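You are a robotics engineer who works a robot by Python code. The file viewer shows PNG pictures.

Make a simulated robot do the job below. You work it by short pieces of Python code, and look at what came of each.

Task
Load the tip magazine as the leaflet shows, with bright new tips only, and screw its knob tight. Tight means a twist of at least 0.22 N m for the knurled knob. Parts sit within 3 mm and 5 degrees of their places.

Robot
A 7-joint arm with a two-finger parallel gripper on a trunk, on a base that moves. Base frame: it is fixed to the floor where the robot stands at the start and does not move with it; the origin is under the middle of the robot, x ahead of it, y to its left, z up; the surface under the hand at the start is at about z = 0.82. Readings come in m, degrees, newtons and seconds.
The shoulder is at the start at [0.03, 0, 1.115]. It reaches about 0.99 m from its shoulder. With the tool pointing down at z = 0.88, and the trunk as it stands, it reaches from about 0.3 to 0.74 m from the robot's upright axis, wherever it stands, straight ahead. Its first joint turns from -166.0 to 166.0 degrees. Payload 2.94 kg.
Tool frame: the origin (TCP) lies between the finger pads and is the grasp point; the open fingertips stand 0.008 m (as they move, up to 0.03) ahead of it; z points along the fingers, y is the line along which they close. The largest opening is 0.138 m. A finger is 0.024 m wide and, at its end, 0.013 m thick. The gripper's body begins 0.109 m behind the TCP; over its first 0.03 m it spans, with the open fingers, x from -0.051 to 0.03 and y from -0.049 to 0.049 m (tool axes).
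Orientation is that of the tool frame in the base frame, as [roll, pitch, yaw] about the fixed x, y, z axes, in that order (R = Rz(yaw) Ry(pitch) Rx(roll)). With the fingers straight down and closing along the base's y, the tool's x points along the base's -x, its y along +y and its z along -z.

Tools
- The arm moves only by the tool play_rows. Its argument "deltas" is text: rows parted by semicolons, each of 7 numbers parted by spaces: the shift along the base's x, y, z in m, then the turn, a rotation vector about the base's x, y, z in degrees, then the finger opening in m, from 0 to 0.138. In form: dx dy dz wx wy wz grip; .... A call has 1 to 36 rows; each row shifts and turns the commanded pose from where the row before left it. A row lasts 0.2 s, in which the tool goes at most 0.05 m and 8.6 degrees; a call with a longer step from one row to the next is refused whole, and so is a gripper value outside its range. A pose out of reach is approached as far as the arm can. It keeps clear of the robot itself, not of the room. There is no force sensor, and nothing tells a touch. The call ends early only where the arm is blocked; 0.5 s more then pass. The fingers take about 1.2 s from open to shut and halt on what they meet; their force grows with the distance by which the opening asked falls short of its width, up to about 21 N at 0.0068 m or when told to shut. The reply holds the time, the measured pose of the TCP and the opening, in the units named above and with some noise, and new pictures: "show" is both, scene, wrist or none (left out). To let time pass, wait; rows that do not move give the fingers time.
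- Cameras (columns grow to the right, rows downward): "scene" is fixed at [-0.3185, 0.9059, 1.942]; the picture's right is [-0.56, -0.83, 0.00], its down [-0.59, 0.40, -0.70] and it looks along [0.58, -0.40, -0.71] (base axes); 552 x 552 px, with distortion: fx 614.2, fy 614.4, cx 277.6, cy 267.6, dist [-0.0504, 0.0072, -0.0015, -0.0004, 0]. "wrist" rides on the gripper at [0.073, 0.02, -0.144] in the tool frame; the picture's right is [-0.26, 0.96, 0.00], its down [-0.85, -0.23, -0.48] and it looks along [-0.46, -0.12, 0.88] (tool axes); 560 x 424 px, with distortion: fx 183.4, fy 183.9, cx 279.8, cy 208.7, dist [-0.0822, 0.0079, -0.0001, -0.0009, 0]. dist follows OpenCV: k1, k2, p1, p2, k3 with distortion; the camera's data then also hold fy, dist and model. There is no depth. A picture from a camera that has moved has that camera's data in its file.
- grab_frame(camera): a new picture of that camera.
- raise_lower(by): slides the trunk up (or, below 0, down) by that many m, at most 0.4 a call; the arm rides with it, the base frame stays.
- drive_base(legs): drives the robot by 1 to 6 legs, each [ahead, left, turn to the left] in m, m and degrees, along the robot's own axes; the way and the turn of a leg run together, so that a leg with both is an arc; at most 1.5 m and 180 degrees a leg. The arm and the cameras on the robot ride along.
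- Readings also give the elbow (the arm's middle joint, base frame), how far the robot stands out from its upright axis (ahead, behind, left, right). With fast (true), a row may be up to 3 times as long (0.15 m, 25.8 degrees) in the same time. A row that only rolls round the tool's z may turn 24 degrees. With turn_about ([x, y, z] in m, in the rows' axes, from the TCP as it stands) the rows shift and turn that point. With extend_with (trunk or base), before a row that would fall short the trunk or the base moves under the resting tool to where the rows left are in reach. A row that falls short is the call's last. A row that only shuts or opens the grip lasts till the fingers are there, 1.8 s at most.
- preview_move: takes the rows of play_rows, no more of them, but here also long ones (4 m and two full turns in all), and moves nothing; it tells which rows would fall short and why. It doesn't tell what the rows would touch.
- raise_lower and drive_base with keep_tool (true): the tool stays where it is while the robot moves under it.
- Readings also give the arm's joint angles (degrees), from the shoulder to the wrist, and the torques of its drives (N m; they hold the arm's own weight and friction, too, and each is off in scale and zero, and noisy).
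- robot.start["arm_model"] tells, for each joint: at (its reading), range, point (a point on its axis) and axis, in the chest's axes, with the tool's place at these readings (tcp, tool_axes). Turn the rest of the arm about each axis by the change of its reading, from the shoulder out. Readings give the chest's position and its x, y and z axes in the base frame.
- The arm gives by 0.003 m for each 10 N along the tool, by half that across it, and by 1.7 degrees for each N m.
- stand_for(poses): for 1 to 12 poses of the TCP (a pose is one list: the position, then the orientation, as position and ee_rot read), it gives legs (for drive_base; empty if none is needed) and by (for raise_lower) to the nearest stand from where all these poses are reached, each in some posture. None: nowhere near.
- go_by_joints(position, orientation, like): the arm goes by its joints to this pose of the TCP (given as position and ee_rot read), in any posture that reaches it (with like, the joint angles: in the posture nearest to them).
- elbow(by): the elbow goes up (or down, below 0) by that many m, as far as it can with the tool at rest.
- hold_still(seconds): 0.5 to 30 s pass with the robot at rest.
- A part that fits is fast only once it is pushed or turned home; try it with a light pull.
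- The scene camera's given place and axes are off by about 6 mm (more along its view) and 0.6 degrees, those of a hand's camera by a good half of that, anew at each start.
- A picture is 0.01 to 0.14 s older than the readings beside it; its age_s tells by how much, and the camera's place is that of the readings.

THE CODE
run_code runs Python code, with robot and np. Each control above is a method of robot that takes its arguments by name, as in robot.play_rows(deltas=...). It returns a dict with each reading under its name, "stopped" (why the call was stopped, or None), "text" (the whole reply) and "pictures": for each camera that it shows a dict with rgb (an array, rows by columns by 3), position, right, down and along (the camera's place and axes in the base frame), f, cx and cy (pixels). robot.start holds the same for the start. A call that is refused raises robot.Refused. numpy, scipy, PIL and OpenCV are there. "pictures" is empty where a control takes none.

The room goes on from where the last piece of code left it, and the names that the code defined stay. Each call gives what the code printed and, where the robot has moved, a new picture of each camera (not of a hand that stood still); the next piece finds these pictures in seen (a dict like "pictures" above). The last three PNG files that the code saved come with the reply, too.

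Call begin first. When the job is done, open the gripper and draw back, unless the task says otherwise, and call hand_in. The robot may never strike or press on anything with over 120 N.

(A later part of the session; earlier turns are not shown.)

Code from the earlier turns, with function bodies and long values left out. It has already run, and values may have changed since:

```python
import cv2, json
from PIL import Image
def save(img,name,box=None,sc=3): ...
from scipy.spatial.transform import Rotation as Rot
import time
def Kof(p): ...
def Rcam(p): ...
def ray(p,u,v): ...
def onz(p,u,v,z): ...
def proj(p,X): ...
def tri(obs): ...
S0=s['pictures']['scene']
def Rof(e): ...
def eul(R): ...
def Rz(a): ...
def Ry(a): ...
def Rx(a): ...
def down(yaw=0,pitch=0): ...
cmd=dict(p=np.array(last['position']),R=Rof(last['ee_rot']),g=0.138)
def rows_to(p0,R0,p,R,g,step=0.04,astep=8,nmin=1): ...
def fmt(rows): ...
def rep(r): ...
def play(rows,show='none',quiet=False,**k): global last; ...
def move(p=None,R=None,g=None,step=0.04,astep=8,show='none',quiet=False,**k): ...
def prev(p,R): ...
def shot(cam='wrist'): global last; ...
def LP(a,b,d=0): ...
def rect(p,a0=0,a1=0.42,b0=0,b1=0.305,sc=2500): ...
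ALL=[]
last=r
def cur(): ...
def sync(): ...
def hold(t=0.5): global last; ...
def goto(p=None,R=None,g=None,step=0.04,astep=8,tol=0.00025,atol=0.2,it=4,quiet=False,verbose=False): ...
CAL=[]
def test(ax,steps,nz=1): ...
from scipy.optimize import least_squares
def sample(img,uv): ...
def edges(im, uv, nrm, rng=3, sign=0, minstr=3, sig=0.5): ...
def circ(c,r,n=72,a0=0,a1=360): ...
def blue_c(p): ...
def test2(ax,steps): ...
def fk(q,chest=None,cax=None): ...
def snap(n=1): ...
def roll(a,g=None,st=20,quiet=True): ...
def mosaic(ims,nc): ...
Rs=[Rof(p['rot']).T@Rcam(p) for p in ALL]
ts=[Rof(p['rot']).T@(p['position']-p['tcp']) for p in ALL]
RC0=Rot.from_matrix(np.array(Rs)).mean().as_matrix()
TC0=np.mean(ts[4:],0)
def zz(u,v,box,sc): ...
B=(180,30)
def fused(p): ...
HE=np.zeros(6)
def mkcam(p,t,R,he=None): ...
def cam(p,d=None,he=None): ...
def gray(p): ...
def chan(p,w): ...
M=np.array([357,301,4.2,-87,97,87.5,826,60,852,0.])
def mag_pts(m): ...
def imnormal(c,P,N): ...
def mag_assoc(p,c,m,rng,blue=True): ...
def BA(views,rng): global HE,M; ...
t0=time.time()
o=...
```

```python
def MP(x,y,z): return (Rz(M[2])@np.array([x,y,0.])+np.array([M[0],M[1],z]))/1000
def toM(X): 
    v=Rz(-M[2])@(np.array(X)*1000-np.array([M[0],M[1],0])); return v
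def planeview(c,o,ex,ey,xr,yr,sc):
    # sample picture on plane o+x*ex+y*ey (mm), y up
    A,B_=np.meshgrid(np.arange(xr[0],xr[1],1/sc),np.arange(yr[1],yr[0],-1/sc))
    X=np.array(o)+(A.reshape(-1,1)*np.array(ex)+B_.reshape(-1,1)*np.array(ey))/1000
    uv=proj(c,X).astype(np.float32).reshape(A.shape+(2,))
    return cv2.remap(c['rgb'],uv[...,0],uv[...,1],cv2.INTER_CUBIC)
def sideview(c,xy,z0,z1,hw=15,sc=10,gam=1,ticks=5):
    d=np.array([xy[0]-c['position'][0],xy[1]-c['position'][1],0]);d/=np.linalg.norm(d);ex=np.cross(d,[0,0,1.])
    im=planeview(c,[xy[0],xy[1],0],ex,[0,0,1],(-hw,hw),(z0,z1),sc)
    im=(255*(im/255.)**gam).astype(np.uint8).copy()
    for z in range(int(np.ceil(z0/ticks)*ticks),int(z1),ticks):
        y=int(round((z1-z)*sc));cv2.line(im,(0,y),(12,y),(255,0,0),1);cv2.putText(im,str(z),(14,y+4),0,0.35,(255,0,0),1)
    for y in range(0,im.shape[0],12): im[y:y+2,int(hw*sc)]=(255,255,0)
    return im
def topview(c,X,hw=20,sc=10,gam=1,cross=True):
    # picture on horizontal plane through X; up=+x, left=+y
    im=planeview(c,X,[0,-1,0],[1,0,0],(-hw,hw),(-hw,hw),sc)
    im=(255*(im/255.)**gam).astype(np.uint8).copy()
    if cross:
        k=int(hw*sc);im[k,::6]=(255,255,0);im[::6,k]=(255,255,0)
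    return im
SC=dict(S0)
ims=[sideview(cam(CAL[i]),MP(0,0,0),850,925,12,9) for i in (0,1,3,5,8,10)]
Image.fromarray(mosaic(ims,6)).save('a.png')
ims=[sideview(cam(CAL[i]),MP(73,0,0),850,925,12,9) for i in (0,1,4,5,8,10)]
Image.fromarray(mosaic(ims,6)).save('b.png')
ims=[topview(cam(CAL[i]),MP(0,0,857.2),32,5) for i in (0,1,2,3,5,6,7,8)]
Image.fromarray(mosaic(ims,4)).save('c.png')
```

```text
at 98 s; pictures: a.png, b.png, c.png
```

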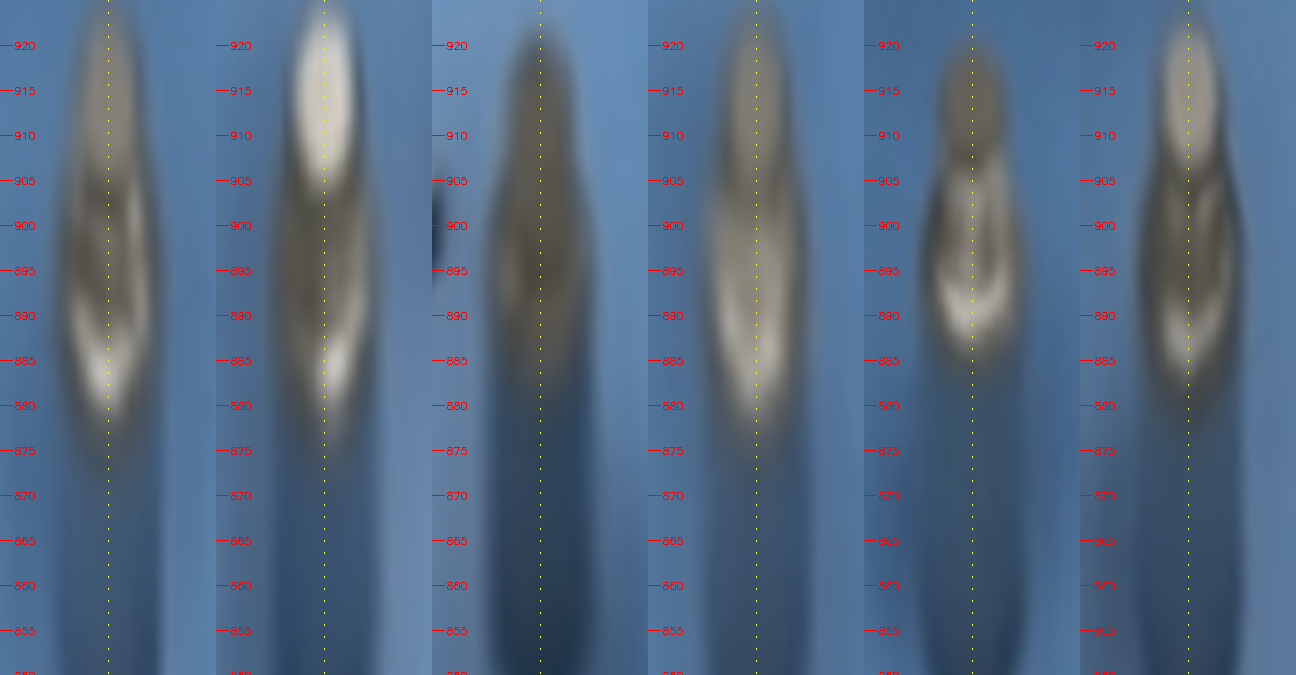

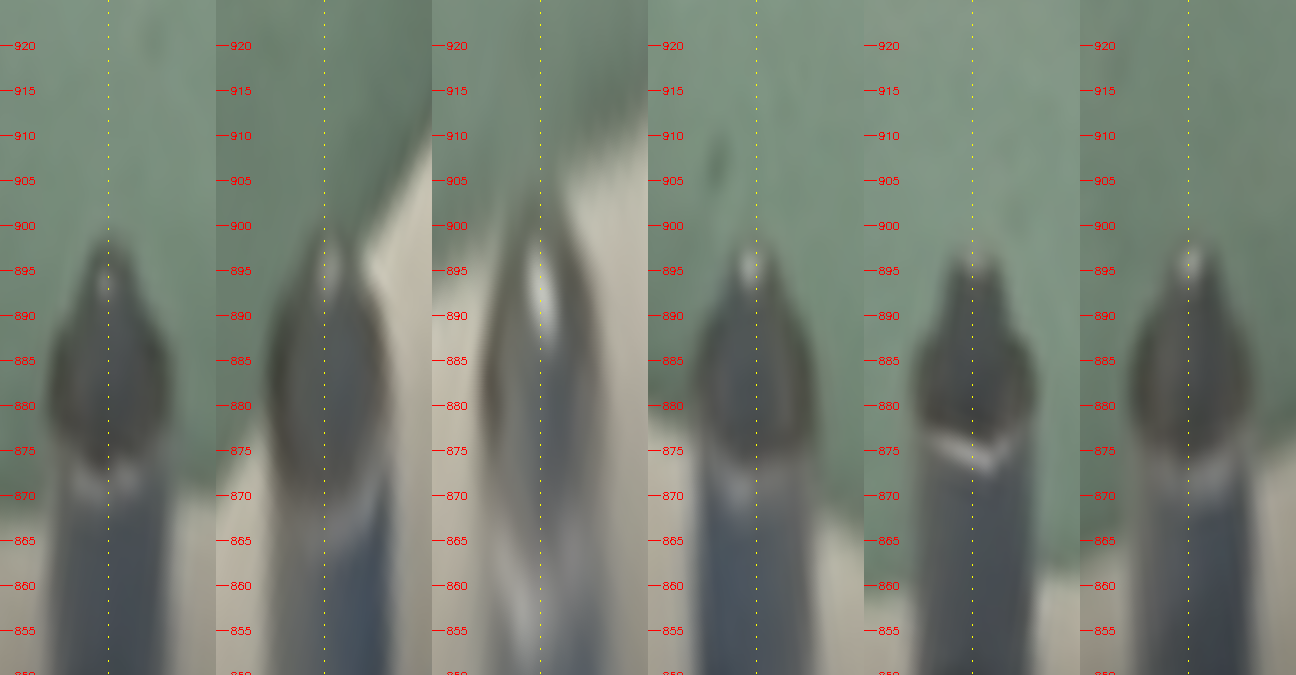

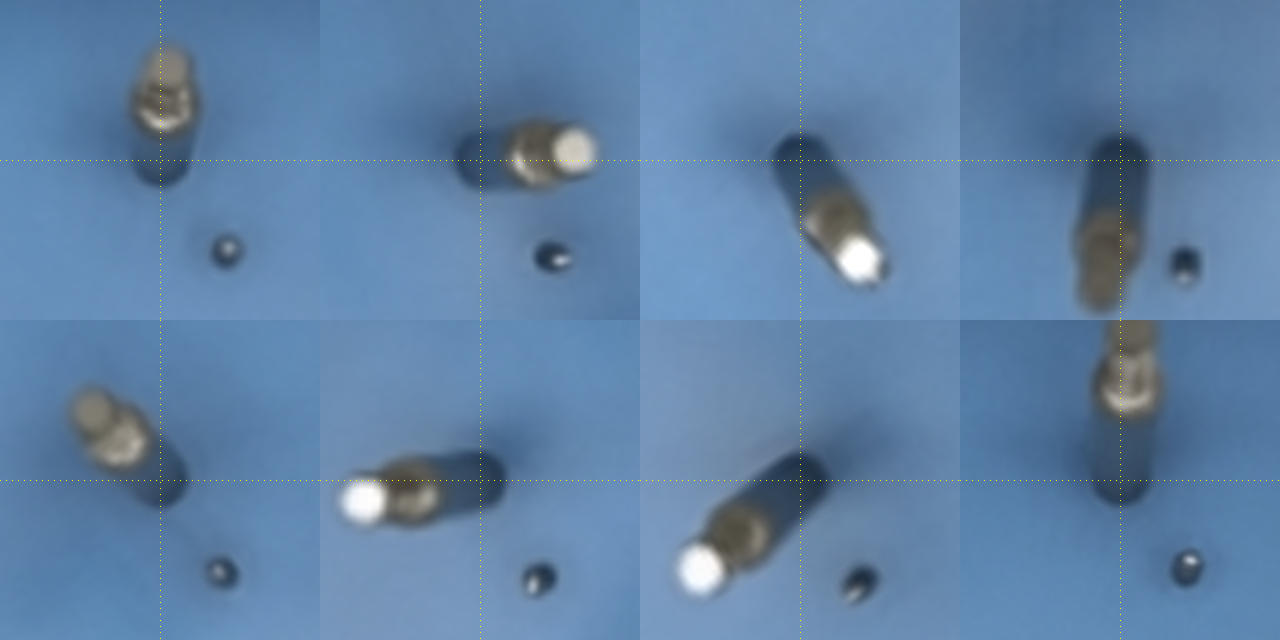

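```python
def gbj(p,R,like):
    global last
    last=robot.go_by_joints(position=[float(x) for x in p],orientation=[float(x) for x in eul(R)],like=like); rep(last)
    cmd['p']=np.array(p,float);cmd['R']=R
move([0.45,0.45,1.02],down(0),quiet=True)
gbj([0.50,0.47,1.02],down(0),[-10,20,0,100,0,60,-10])
CV=[]
move([0.68,0.485,0.93],down(0),quiet=True)
move([0.68,0.485,0.875],down(0),quiet=True); CV.append(snap(4)); rep(last)
def gam(im,g): return (255*(im/255.)**g).astype(np.uint8)
save(gam(CV[0]['rgb'],0.5),'a.png',(200,90,370,260),6)
```

```text
t 101.0 pos [0.5, 0.469, 1.0206] rot [-179.9, 0.0, 180.0] w 0.1379 stop None 
   q [-23.9, 23.3, -16.4, 96.8, 7.2, 60.9, 9.5] tau [0.58, -15.64, -0.01, -7.86, -0.01, -0.19, -0.11]
t 104.0 pos [0.6814, 0.4833, 0.8755] rot [-179.9, -0.1, 180.0] w 0.1379 stop None 
   q [-13.3, 62.8, -12.5, 50.8, 12.0, 67.5, 7.2] tau [0.32, -25.15, -0.53, -8.17, -0.04, -0.12, -0.06]
at 104 s; pictures: scene, wrist, a.png
```

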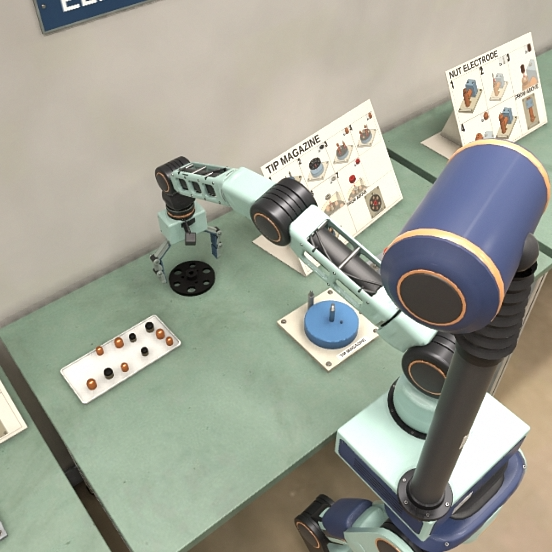

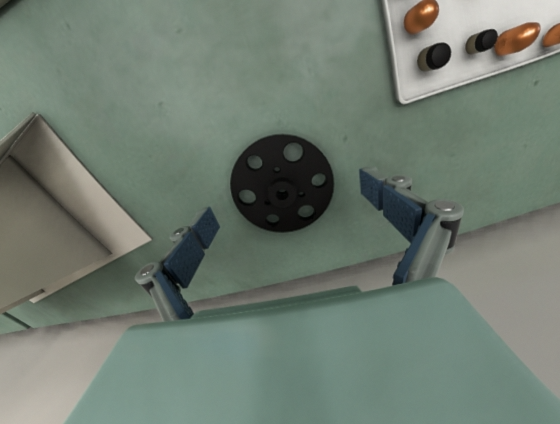

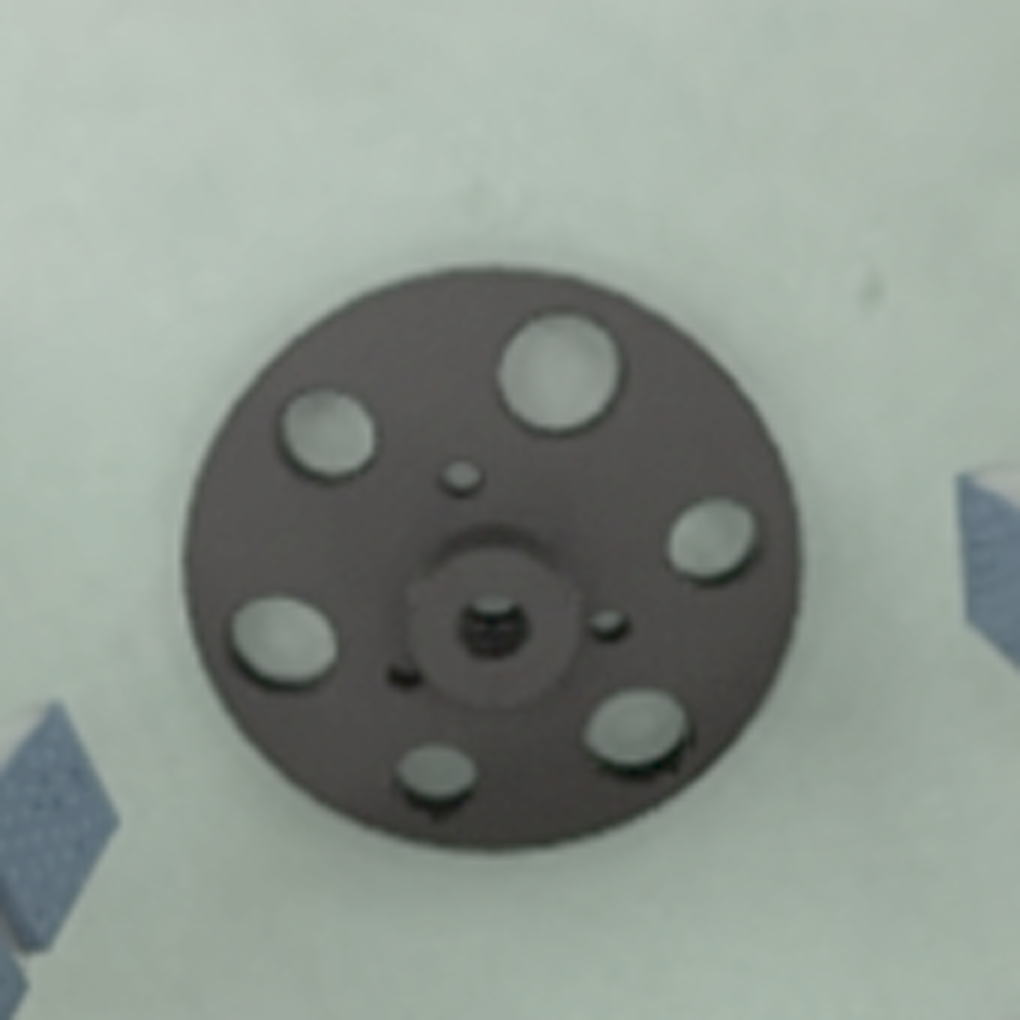

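```python
roll(75); CV.append(snap(4)); rep(last)
roll(65); CV.append(snap(4)); rep(last)
roll(-200); CV.append(snap(4)); rep(last)
roll(-60); CV.append(snap(4)); rep(last)
roll(120); move([0.63,0.485,0.875],down(0,25),quiet=True); CV.append(snap(4)); rep(last)
move([0.63,0.485,0.90],down(0,0),quiet=True)
Image.fromarray(mosaic([topview(cam(p),[0.68,0.485,0.828],70,3.2,0.5) for p in CV],3)).save('a.png')
```

```text
t 105.7 pos [0.6794, 0.4826, 0.8746] rot [-179.8, 0.1, -104.8] w 0.1379 stop None 
   q [-7.2, 61.9, 2.0, 51.4, -1.9, 66.6, -61.9] tau [0.0, -24.49, 0.97, -8.34, -0.03, -0.11, -0.04]
t 107.3 pos [0.6797, 0.4856, 0.8741] rot [179.8, 0.1, -40.1] w 0.1379 stop None 
   q [-2.1, 62.9, 14.4, 50.9, -13.8, 67.6, -121.4] tau [0.21, -25.04, 2.26, -8.23, -0.02, -0.14, -0.05]
t 110.4 pos [0.6795, 0.4855, 0.874] rot [-180.0, -0.3, 120.3] w 0.1379 stop None 
   q [-17.3, 63.8, -22.0, 50.9, 21.4, 68.5, 63.1] tau [0.34, -24.56, -1.37, -8.09, -0.03, -0.11, -0.13]
t 112.1 pos [0.6797, 0.4856, 0.8738] rot [-179.9, -0.2, 60.1] w 0.1379 stop None 
   q [-21.0, 65.4, -31.4, 51.1, 30.6, 69.9, 119.4] tau [0.28, -24.48, -2.41, -7.59, -0.02, -0.16, -0.12]
t 115.5 pos [0.6322, 0.4837, 0.8758] rot [-179.9, 25.0, 180.0] w 0.1379 stop None 
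   q [-24.0, 41.6, -15.9, 99.6, 9.7, 16.1, 9.9] tau [0.23, -18.64, -1.1, -7.42, -0.09, -0.73, -0.06]
at 117 s; pictures: scene, wrist, a.png
```

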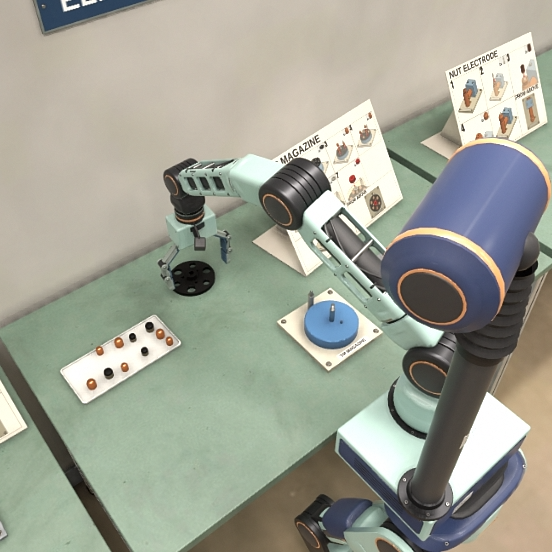

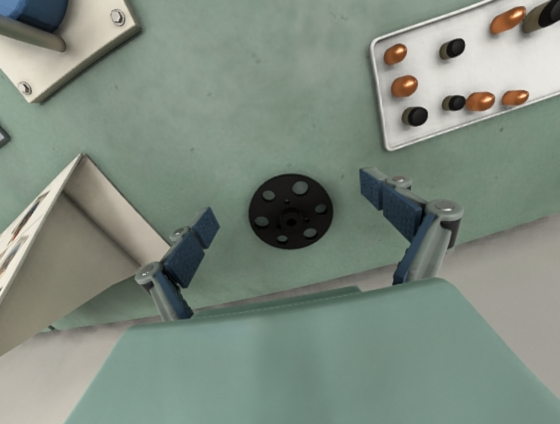

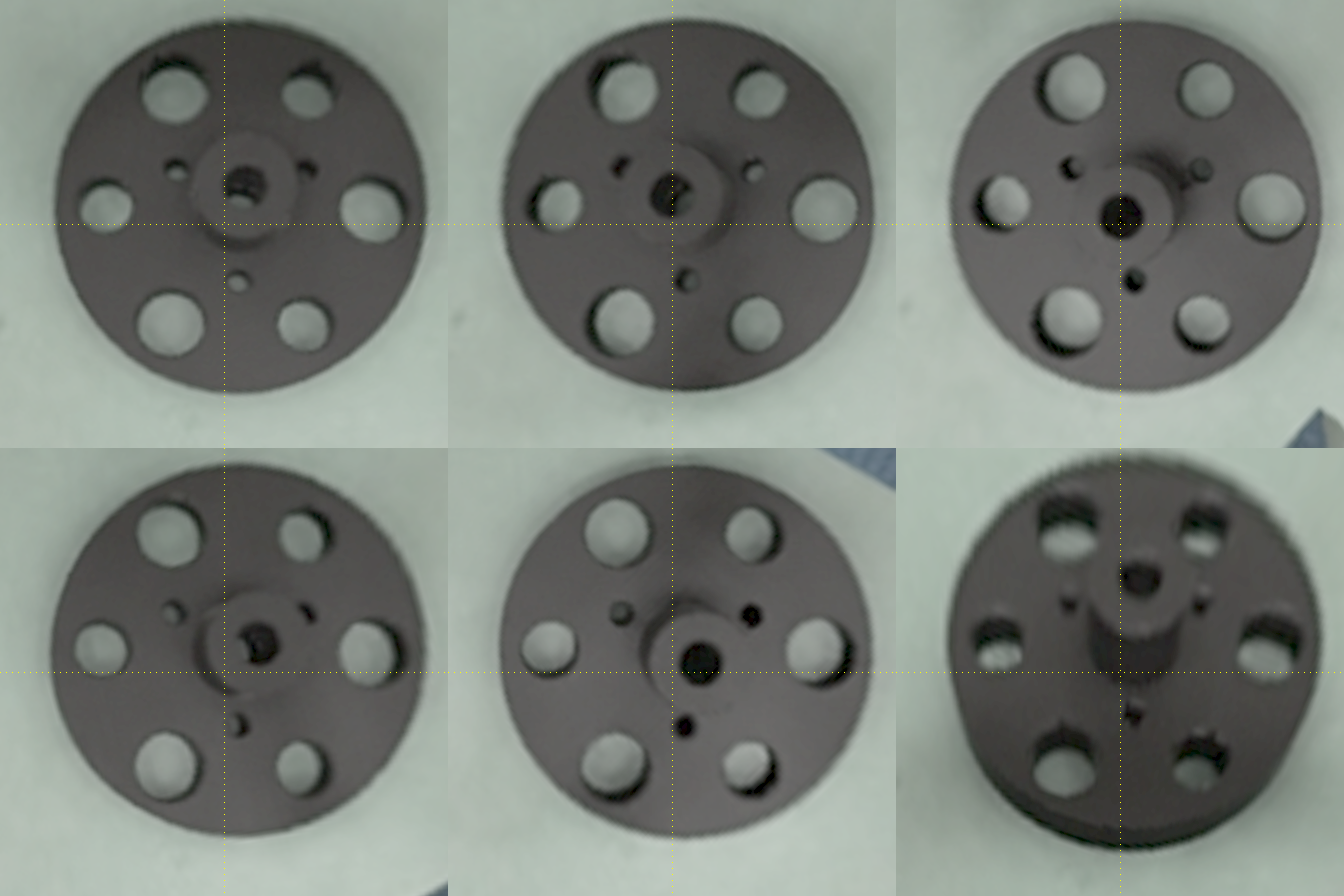

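```python
# carousel: [cx,cy,ang(large pocket),R,zb,zt,pr,rL,rS]
CM=np.array([686.,480.5,268.5,58,822,830,42,10.5,8.5])
def car_pts(m,campos):
    P=[];N=[]
    C=circ([0,0,0],1,72);P.append(C*m[3]);N.append(C)
    C=circ([0,0,0],1,24)
    for k in range(6):
        a=np.radians(m[2]+60*k);P.append(np.array([np.cos(a),np.sin(a),0])*m[6]+C*(m[7] if k%2==0 else m[8]));N.append(-C)
    P=np.vstack(P)+[m[0],m[1],m[5]];N=np.vstack(N)
    fac=((campos*1000-P)*N).sum(1)>0
    P[fac,2]=m[4]
    return P/1000,N
def fit_multi(views,ptsf,m,assoc,prior=None,rngs=(4,2,1.5),free=None,sd=(.4,.4,.4,.06,.06,.06)):
    m=np.array(m,float); free=list(range(len(m))) if free is None else free
    for rng in rngs:
        A=[assoc(p,cam(p),m,rng) for p in views]; nf=len(free)
        def f(x):
            mm=m.copy();mm[free]=x[:nf];r=[]
            for i,p in enumerate(views):
                d=x[nf+6*i:nf+6+6*i];e,n,ok=A[i];c=cam(p,d);P,_=ptsf(mm,c['position'])
                rr=((proj(c,P[ok])-e[ok])*n[ok]).sum(1)/0.3
                r.append(np.sign(rr)*np.sqrt(2*(np.sqrt(1+rr*rr)-1)));r.append(d/np.array(sd))
            if prior: r.append(prior(mm))
            return np.concatenate(r)
        o=least_squares(f,np.r_[m[free],np.concatenate([p.get('d',np.zeros(6)) for p in views])],max_nfev=10)
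        m[free]=o.x[:nf]
        for i,p in enumerate(views):p['d']=o.x[nf+6*i:nf+6+6*i]
    print('cost',round(o.cost,1),'n',len(o.fun),'m',m,'sd',np.sqrt(np.diag(np.linalg.pinv(o.jac.T@o.jac)))[:nf])
    return m
def car_assoc(p,c,m,rng):
    P,N=car_pts(m,c['position']);a,n=imnormal(c,P,N)
    e,ok,s=edges(gray(p),a,n,rng,1,10); return e,n,ok
CM=fit_multi(CV,car_pts,CM,car_assoc)
for p in CV: print(p['d'])
c=cam(CV[5])
Image.fromarray(np.hstack([sideview(c,CM[:2]/1000,805,870,30,9,0.45),topview(cam(CV[0]),[CM[0]/1000,CM[1]/1000,0.848],32.5,9,0.45)[:585]])).save('a.png')
Image.fromarray(mosaic([topview(cam(p),[CM[0]/1000,CM[1]/1000,0.848],25,8,0.45) for p in CV],3)).save('b.png')
```

```text
cost 199.7 n 1265 m [686.2724 480.5131 269.1368  58.2207 820.9717 828.8855  42.1658  10.4057   8.3884] sd [0.1812 0.1669 0.0375 0.1064 0.3827 0.3716 0.0777 0.0298 0.0279]
[ 0.5144  0.4316  0.5174  0.0074 -0.0068  0.0408]
[ 0.4706  0.5316  0.2287 -0.0112  0.0038  0.0064]
[ 0.521   0.3803  0.361   0.0109 -0.0316  0.0141]
[-0.4699 -0.3277 -0.1504  0.0111  0.0124 -0.026 ]
[-0.3834 -0.6095 -0.1144 -0.0075 -0.0037 -0.0204]
[-0.6523 -0.406  -0.8423  0.0178  0.1139 -0.023 ]
at 117 s; pictures: a.png, b.png
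```

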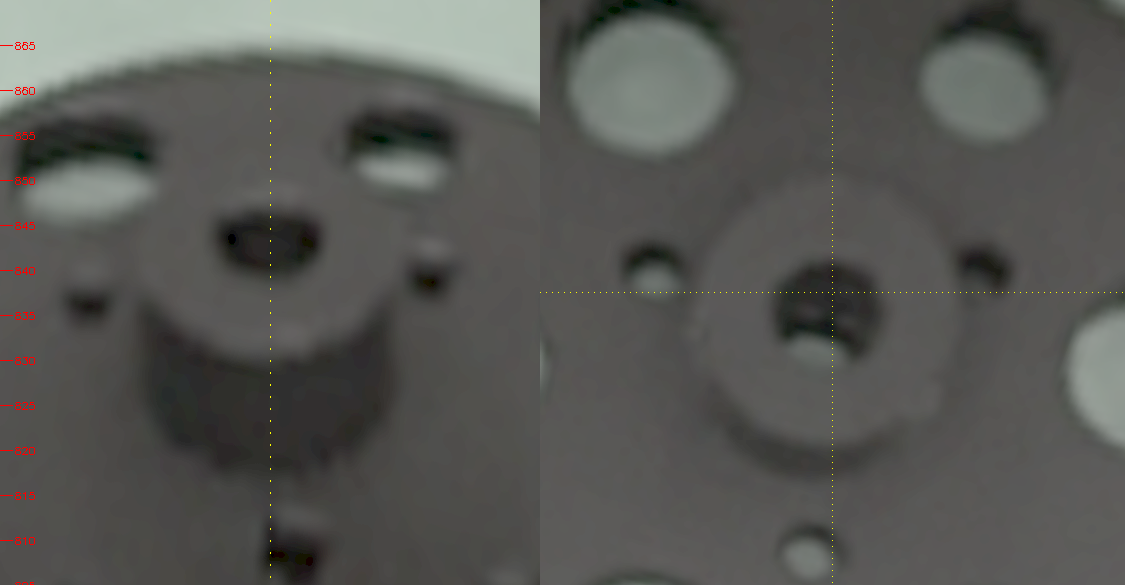

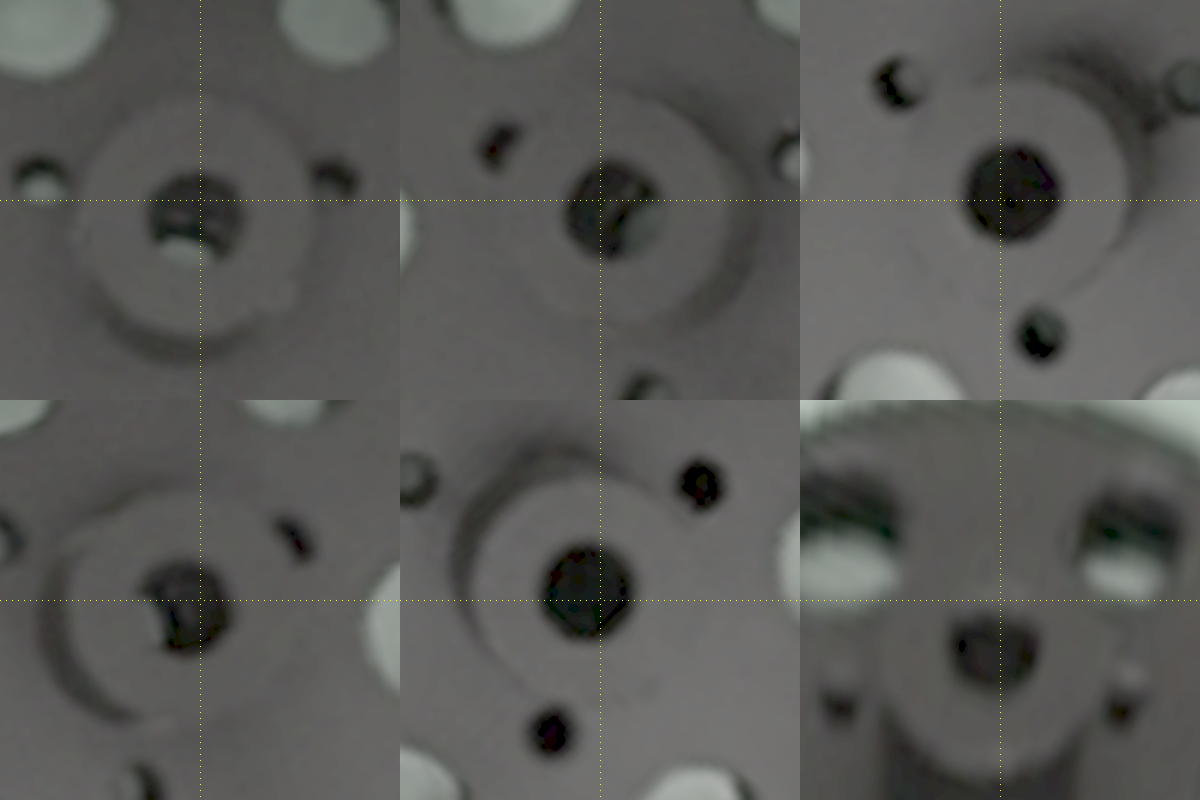

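```python
move([0.55,0.47,0.90],down(0,0),quiet=True)
def grip(g,quiet=False):
    r=play([[0,0,0,0,0,0,g]],quiet=True)
    if not quiet: print('grip',g,'->',r['gripper_width'],r['position'],r['joint torques'])
    return r
FG={}
for g in (0.138,0.06,0.045,0.03,0.018,0.0):
    grip(g); FG[g]=snap(3); FG[g]['sc']=shot('scene')
def toolcam(p): return mkcam(p,np.zeros(3),np.eye(3))
ims=[]
for g in (0.06,0.045,0.03,0.018,0.0):
    c=toolcam(FG[g]); w=FG[g]['w']
    im=planeview(c,[0.012,0,0],[0,1,0],[0,0,1],(-50,50),(-40,50),5); im=gam(im,0.6).copy()
    for z in range(-40,50,10):
        y=int((50-z)*5);cv2.line(im,(0,y),(500,y),(255,0,0),1);cv2.putText(im,str(z),(2,y-2),0,0.4,(255,0,0),1)
    for yy in (-w/2,w/2): cv2.line(im,(int(250+yy*5000),0),(int(250+yy*5000),450),(255,255,0),1)
    ims.append(im)
Image.fromarray(mosaic(ims,3)).save('a.png')
Image.fromarray(mosaic([cv2.resize(FG[g]['rgb'][130:330,180:400],None,fx=2.3,fy=2.3,interpolation=cv2.INTER_CUBIC) for g in FG],3)).save('b.png')
```

```text
grip 0.138 -> 0.1379 [0.5511, 0.4713, 0.9] [0.37, -18.54, -0.5, -7.59, -0.08, -0.03, -0.05]
grip 0.06 -> 0.0604 [0.5512, 0.4713, 0.8999] [0.25, -19.1, -0.58, -7.33, -0.04, -0.11, -0.09]
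grip 0.045 -> 0.0453 [0.5512, 0.4713, 0.8999] [0.24, -19.12, -0.64, -7.35, -0.04, -0.12, -0.08]
grip 0.03 -> 0.0302 [0.5512, 0.4713, 0.8999] [0.22, -19.08, -0.44, -7.3, -0.02, -0.11, -0.08]
grip 0.018 -> 0.0187 [0.5512, 0.4713, 0.8999] [0.24, -19.02, -0.47, -7.42, -0.03, -0.11, -0.08]
grip 0.0 -> 0.0 [0.5512, 0.4713, 0.8999] [0.15, -19.17, -0.56, -7.22, -0.05, -0.11, -0.08]
at 125 s; pictures: scene, wrist, a.png, b.png
```

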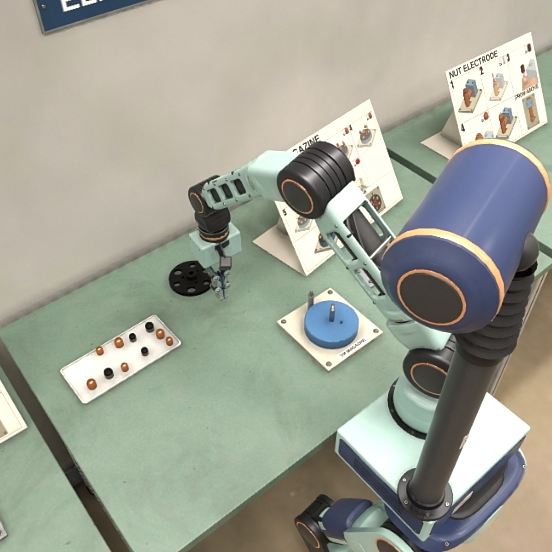

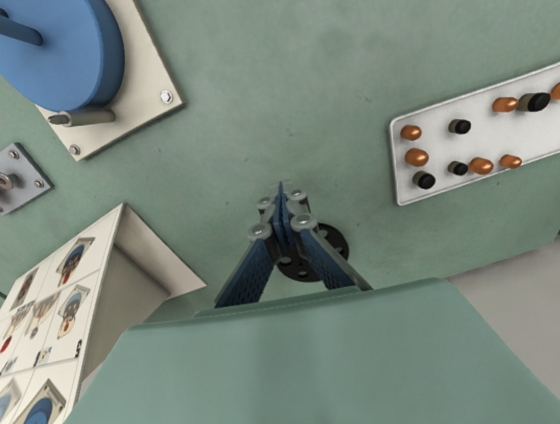

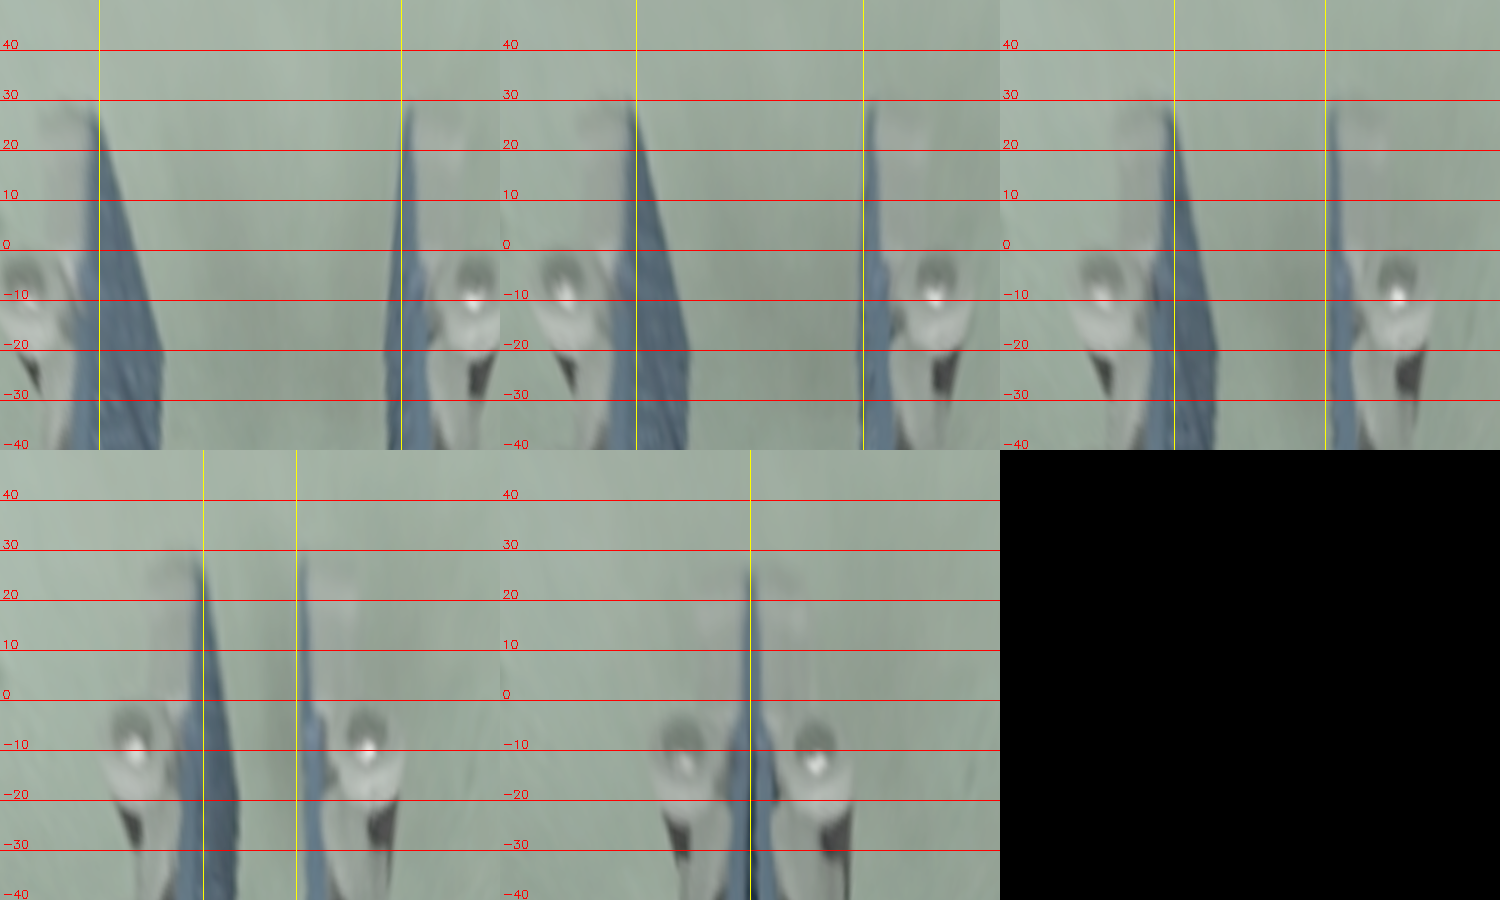

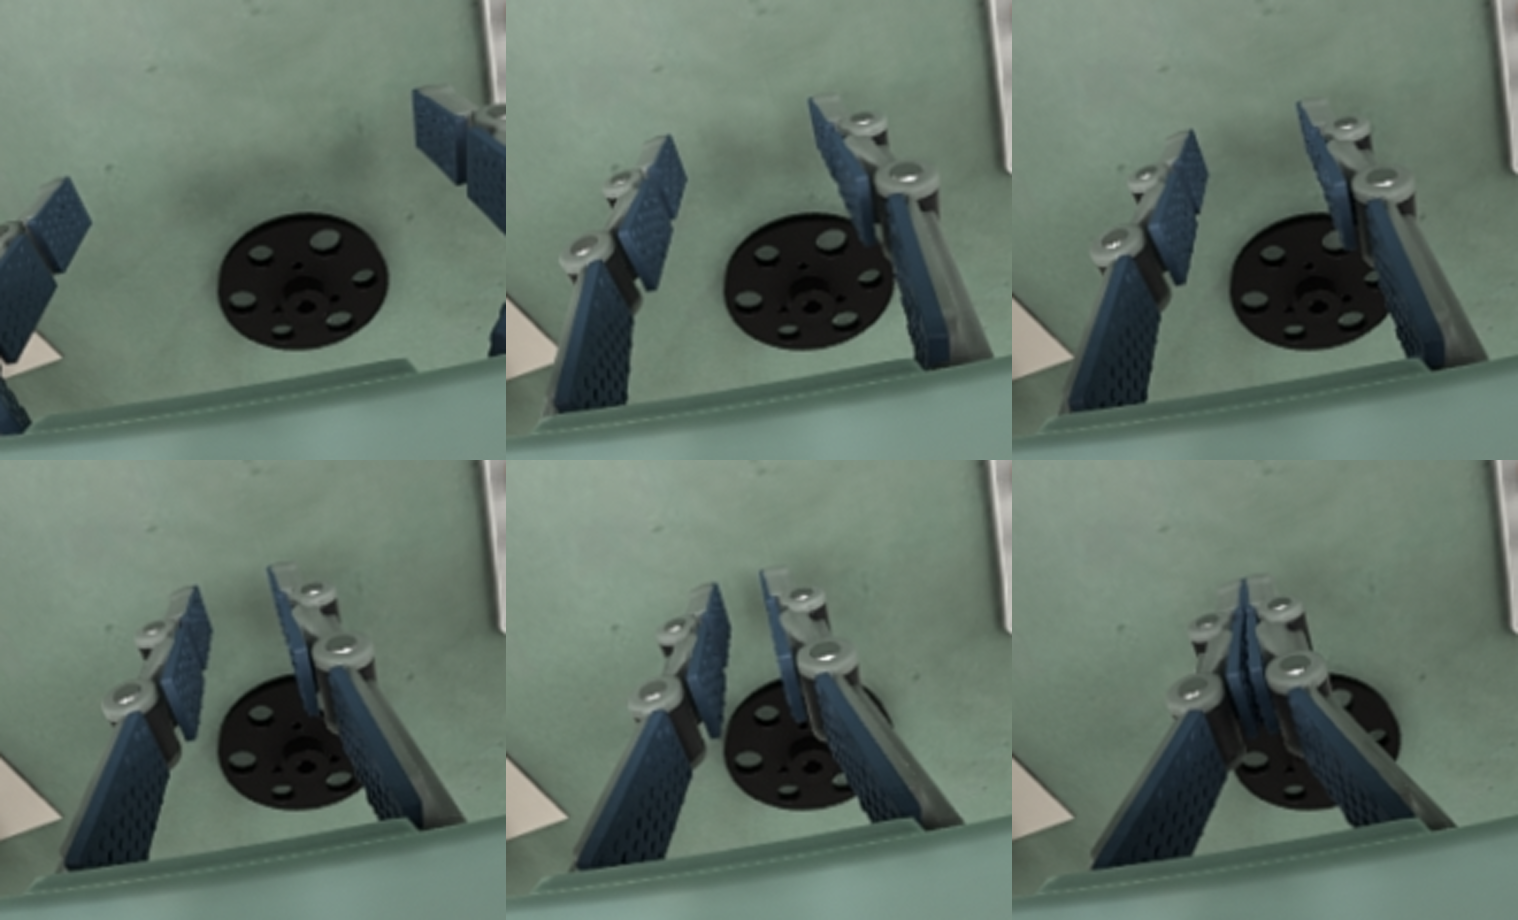

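```python
def loc(p,ptsf,m,assoc,rngs=(3,1.5),sd=(1,1,1,.07,.07,.07),verbose=True):
    d=np.zeros(6)
    for rng in rngs:
        e,n,ok=assoc(p,cam(p,d),m,rng)
        def f(d):
            c=cam(p,d);P,_=ptsf(m,c['position'])
            rr=((proj(c,P[ok])-e[ok])*n[ok]).sum(1)/0.3
            return np.r_[np.sign(rr)*np.sqrt(2*(np.sqrt(1+rr*rr)-1)),d/np.array(sd)]
        o=least_squares(f,d);d=o.x
    p['d']=d;c=cam(p)
    if verbose: print('loc n',ok.sum(),'rms',round(np.sqrt(np.mean(o.fun[:-6]**2))*0.3,2),'d',d,'TCP',c['T']*1000,'rot',eul(c['R']))
    return c
def shift(dx=0,dy=0,dz=0,w=(0,0,0),g=None,step=0.02,astep=8,settle=1):
    g=cmd['g'] if g is None else g
    d=np.array([dx,dy,dz])/1000.;w=np.array(w,float);n=int(max(1,np.ceil(np.linalg.norm(d)/step),np.ceil(np.linalg.norm(w)/astep)))
    return play([list(d/n)+list(w/n)+[g]]*n+[[0,0,0,0,0,0,g]]*settle,quiet=True)
def servo(target,R,locf,tol=0.25,it=5,ztol=0.6,n=1,atol=0.25):
    target=np.array(target,float)
    for i in range(it+1):
        p=snap(n);c=locf(p);e=target-c['T']*1000;w=Rot.from_matrix(R@c['R'].T).as_rotvec(degrees=True)
        print('   err',np.round(e,2),np.round(w,2))
        if np.hypot(e[0],e[1])<tol and abs(e[2])<ztol and np.linalg.norm(w)<atol*1.5 or i==it: break
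        assert np.linalg.norm(e)<15
        shift(*e,w=w if np.linalg.norm(w)>atol else (0,0,0))
    cmd['p']=c['T'].copy();cmd['R']=c['R'].copy()
    return p,c
def fing_mask(p,c,uv):
    # True where uv is hidden by the fingers / hand
    tc=toolcam(p);w=p['w']/2;tz=np.interp(p['w'],[0,0.03,0.06,0.1,0.138],[0.0285,0.030,0.030,0.024,0.009]);mask=np.zeros((424,560),np.uint8)
    for s_ in (-1,1):
        for (y0,y1,z0,z1,x) in ((w,w+0.013,tz,tz-0.03,0.012),(w,w+0.024,tz-0.027,tz-0.075,0.014),(w,w+0.06,tz-0.07,-0.10,0.016)):
            pts=np.array([[xx,s_*yy,zz_] for xx in (-x,x) for yy in (y0,y1) for zz_ in (z0,z1)])
            cv2.fillConvexPoly(mask,cv2.convexHull(np.round(proj(tc,pts)).astype(np.int32)),1)
    cv2.fillPoly(mask,[np.array([[60,424],[125,325],[445,275],[560,400],[560,424]])],1)
    mask=cv2.dilate(mask,np.ones((5,5),np.uint8))
    u=np.clip(np.round(uv[:,0]).astype(int),0,559);v=np.clip(np.round(uv[:,1]).astype(int),0,423)
    return (mask[v,u]>0)|(uv[:,0]<3)|(uv[:,0]>556)|(uv[:,1]<3)
def car_assoc(p,c,m,rng):
    P,N=car_pts(m,c['position']);a,n=imnormal(c,P,N)
    e,ok,s=edges(gray(p),a,n,rng,1,10); return e,n,ok&~fing_mask(p,c,a)
locC=lambda p:loc(p,car_pts,CM,car_assoc)
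grip(0.05)
move([CM[0]/1000,CM[1]/1000,0.895],down(-15),quiet=True)
p,c=servo([CM[0],CM[1],885],down(-15),locC)
```

```text
grip 0.05 -> 0.0497 [0.5512, 0.4713, 0.8999] [0.28, -19.13, -0.48, -7.38, -0.04, -0.1, -0.09]
loc n 154 rms 0.14 d [-0.5404  0.4047  0.7865  0.0128 -0.0049 -0.0176] TCP [686.4557 480.6937 895.9177] rot [-179.7588    0.0403  164.8772]
   err [ -0.18  -0.18 -10.92] [ 0.24 -0.02  0.12]
loc n 147 rms 0.14 d [-0.4331  0.6787  0.495   0.0075 -0.0085  0.0321] TCP [686.3978 480.9308 884.7148] rot [179.8363   0.2327 164.9126]
   err [-0.13 -0.42  0.29] [-0.1   0.27  0.09]
loc n 148 rms 0.14 d [-0.835   0.2191 -0.0144  0.0129 -0.013  -0.0165] TCP [686.4055 480.8689 884.8567] rot [179.6453  -0.2198 165.414 ]
   err [-0.13 -0.36  0.14] [-0.4  -0.12 -0.41]
loc n 148 rms 0.14 d [-0.4413  0.3412  0.526   0.0079 -0.0034 -0.0134] TCP [686.6738 480.7153 885.3585] rot [-179.7354    0.0576  164.8873]
   err [-0.4  -0.2  -0.36] [ 0.27 -0.01  0.11]
loc n 148 rms 0.15 d [-0.2452  0.2083  0.5266  0.0089 -0.0115 -0.003 ] TCP [685.7119 479.4771 885.0439] rot [-179.7331    0.0777  164.9255]
   err [ 0.56  1.04 -0.04] [0.28 0.01 0.07]
loc n 148 rms 0.13 d [-1.0485  0.9107 -0.1123  0.0124  0.0109  0.0056] TCP [686.2376 480.2469 885.1136] rot [179.6503  -0.1921 164.881 ]
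   err [ 0.03  0.27 -0.11] [-0.39 -0.09  0.12]
at 133 s; pictures: scene, wrist
```

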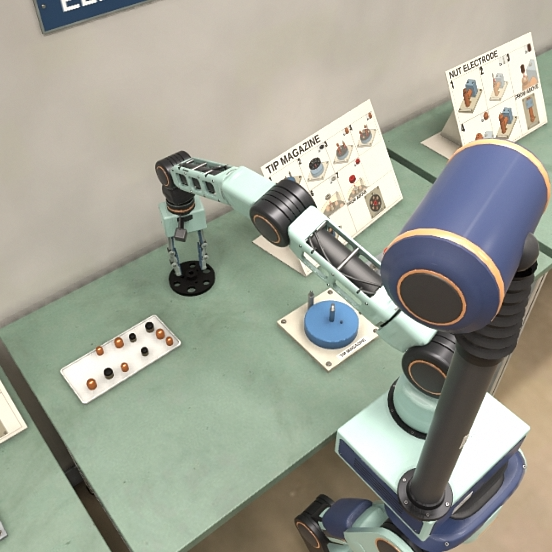

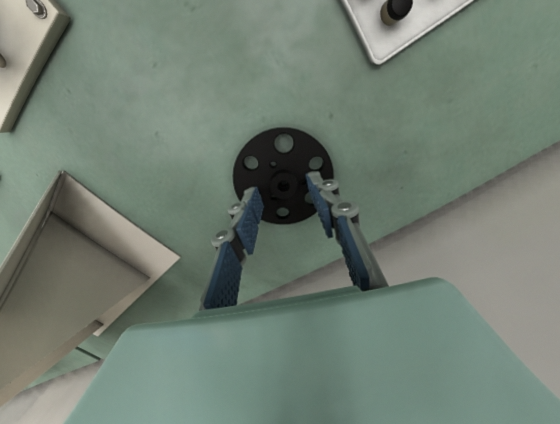

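```python
def servo(target,R,locf,tol=0.3,it=5,ztol=0.6,n=1,atol=0.45,gain=0.8):
    target=np.array(target,float)
    for i in range(it+1):
        p=snap(n);c=locf(p);e=target-c['T']*1000;w=Rot.from_matrix(R@c['R'].T).as_rotvec(degrees=True)
        print('   err',np.round(e,2),np.round(w,2))
        if np.hypot(e[0],e[1])<tol and abs(e[2])<ztol and np.linalg.norm(w)<atol or i==it: break
        assert np.linalg.norm(e)<15
        ge=np.where(np.abs(e)>2,1,gain)
        shift(*(e*ge),w=(w*(0.5 if np.linalg.norm(w)<1 else 0.9)) if np.linalg.norm(w)>atol else (0,0,0))
    cmd['p']=c['T'].copy();cmd['R']=c['R'].copy()
    return p,c
shift(dz=-20,step=0.007,w=(-0.15,0,0))
p,c=servo([CM[0],CM[1],862],down(-15),locC,tol=0.4,it=3)
save(gam(p['rgb'],0.55),'a.png',(200,100,370,270),5)
```

```text
loc n 139 rms 0.19 d [-0.7829  0.0733  0.1171  0.0229  0.0238 -0.0104] TCP [685.7279 479.5244 863.4141] rot [179.6712  -0.2066 164.9134]
   err [ 0.54  0.99 -1.41] [-0.37 -0.11  0.09]
loc n 139 rms 0.17 d [-0.5759 -0.1149  0.1825  0.0202  0.0378  0.0097] TCP [685.4449 480.9416 862.5096] rot [179.6565  -0.2332 164.9302]
   err [ 0.83 -0.43 -0.51] [-0.39 -0.14  0.07]
loc n 139 rms 0.17 d [-0.1506  0.2171  0.4364  0.0123  0.02   -0.0117] TCP [686.3281 480.329  862.458 ] rot [179.6748  -0.2625 164.9135]
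   err [-0.06  0.18 -0.46] [-0.38 -0.17  0.09]
at 136 s; pictures: scene, wrist, a.png
```

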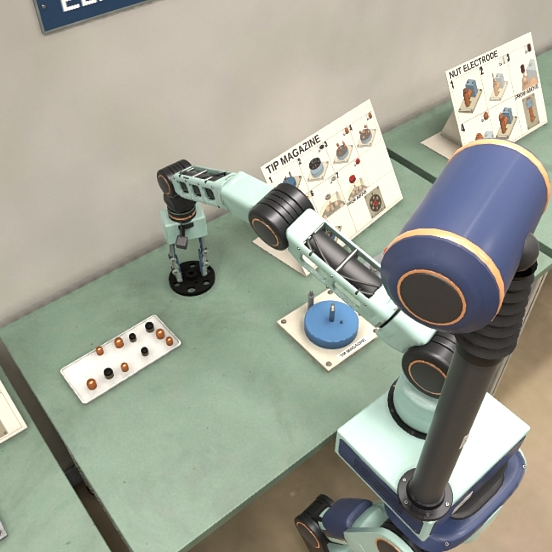

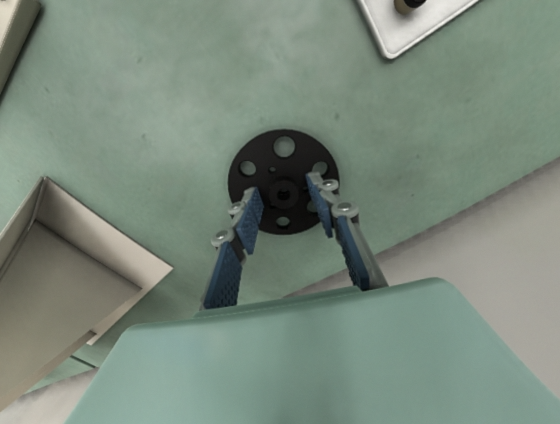

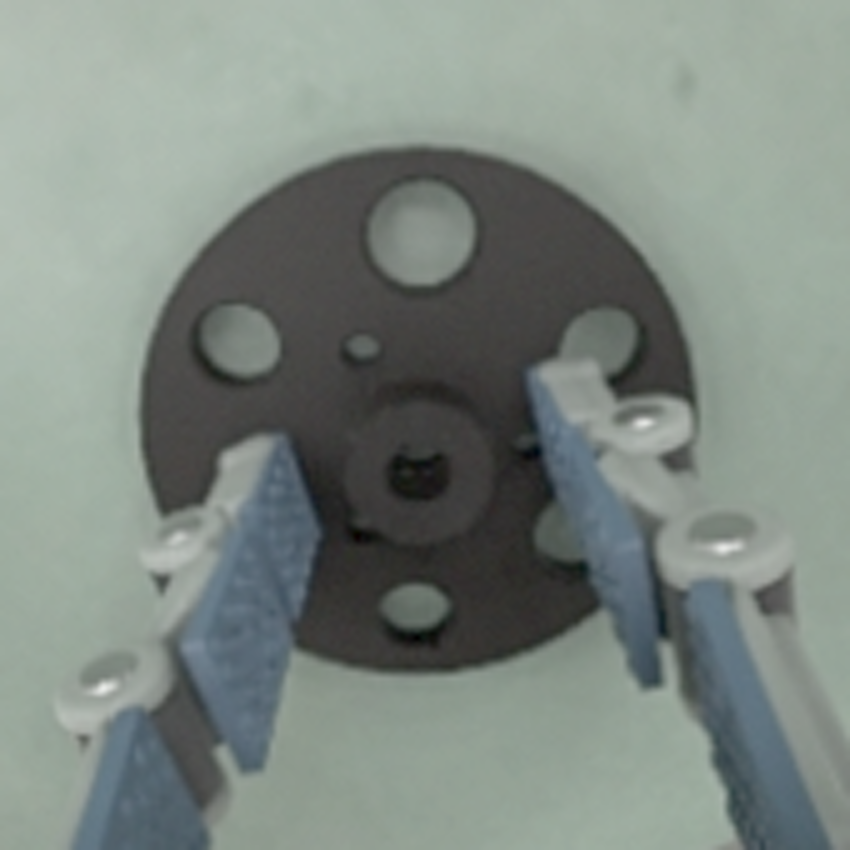

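```python
grip(0.036); grip(0.02)
pg=snap(2); cg=locC(pg)
shift(dz=10,step=0.004); shift(dz=50,step=0.015)
ph=snap(3); rep(last)
def inhand(p,ref_c,ptsf,m,assoc,rngs=(3,1.5),sd=(3,3,3,2,2,3)):
    q=dict(p); q['fu']=(ref_c['T'].copy(),ref_c['R'].copy()); q.pop('d',None)
    return loc(q,ptsf,m,assoc,rngs,sd)
ch=inhand(ph,cg,car_pts,CM,car_assoc)
print('carousel bottom centre in tool',ch['R'].T@(np.array([CM[0],CM[1],CM[4]])-ch['T']*1000),'axis',ch['R'].T@[0,0,1])
save(gam(ph['rgb'],0.55),'a.png',(200,100,370,270),5)
```

```text
grip 0.036 -> 0.0356 [0.6866, 0.4803, 0.862] [0.26, -24.84, -0.62, -8.22, -0.03, -0.1, -0.1]
grip 0.02 -> 0.0298 [0.6866, 0.4803, 0.8619] [-0.09, -24.66, -0.88, -8.45, -0.07, -0.01, -0.02]
loc n 142 rms 0.17 d [-0.2359  0.1767  0.4599  0.0099  0.0081 -0.0165] TCP [686.2938 480.2877 862.4822] rot [179.6749  -0.2486 164.9085]
t 140.5 pos [0.6849, 0.4809, 0.9232] rot [179.7, -0.2, 164.9] w 0.0298 stop None 
   q [-13.4, 61.0, -14.8, 46.6, 13.9, 73.8, 21.6] tau [0.21, -25.6, -0.72, -8.75, -0.01, -0.13, -0.08]
loc n 143 rms 0.18 d [ 0.2622 -0.1461  0.0523  0.2228  0.3612 -0.0278] TCP [686.556  480.1416 862.5344] rot [179.5539  -0.6554 164.8816]
carousel bottom centre in tool [-0.1048 -0.0389 41.5652] axis [ 0.0114  0.0078 -0.9999]
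at 141 s; pictures: scene, wrist, a.png
```

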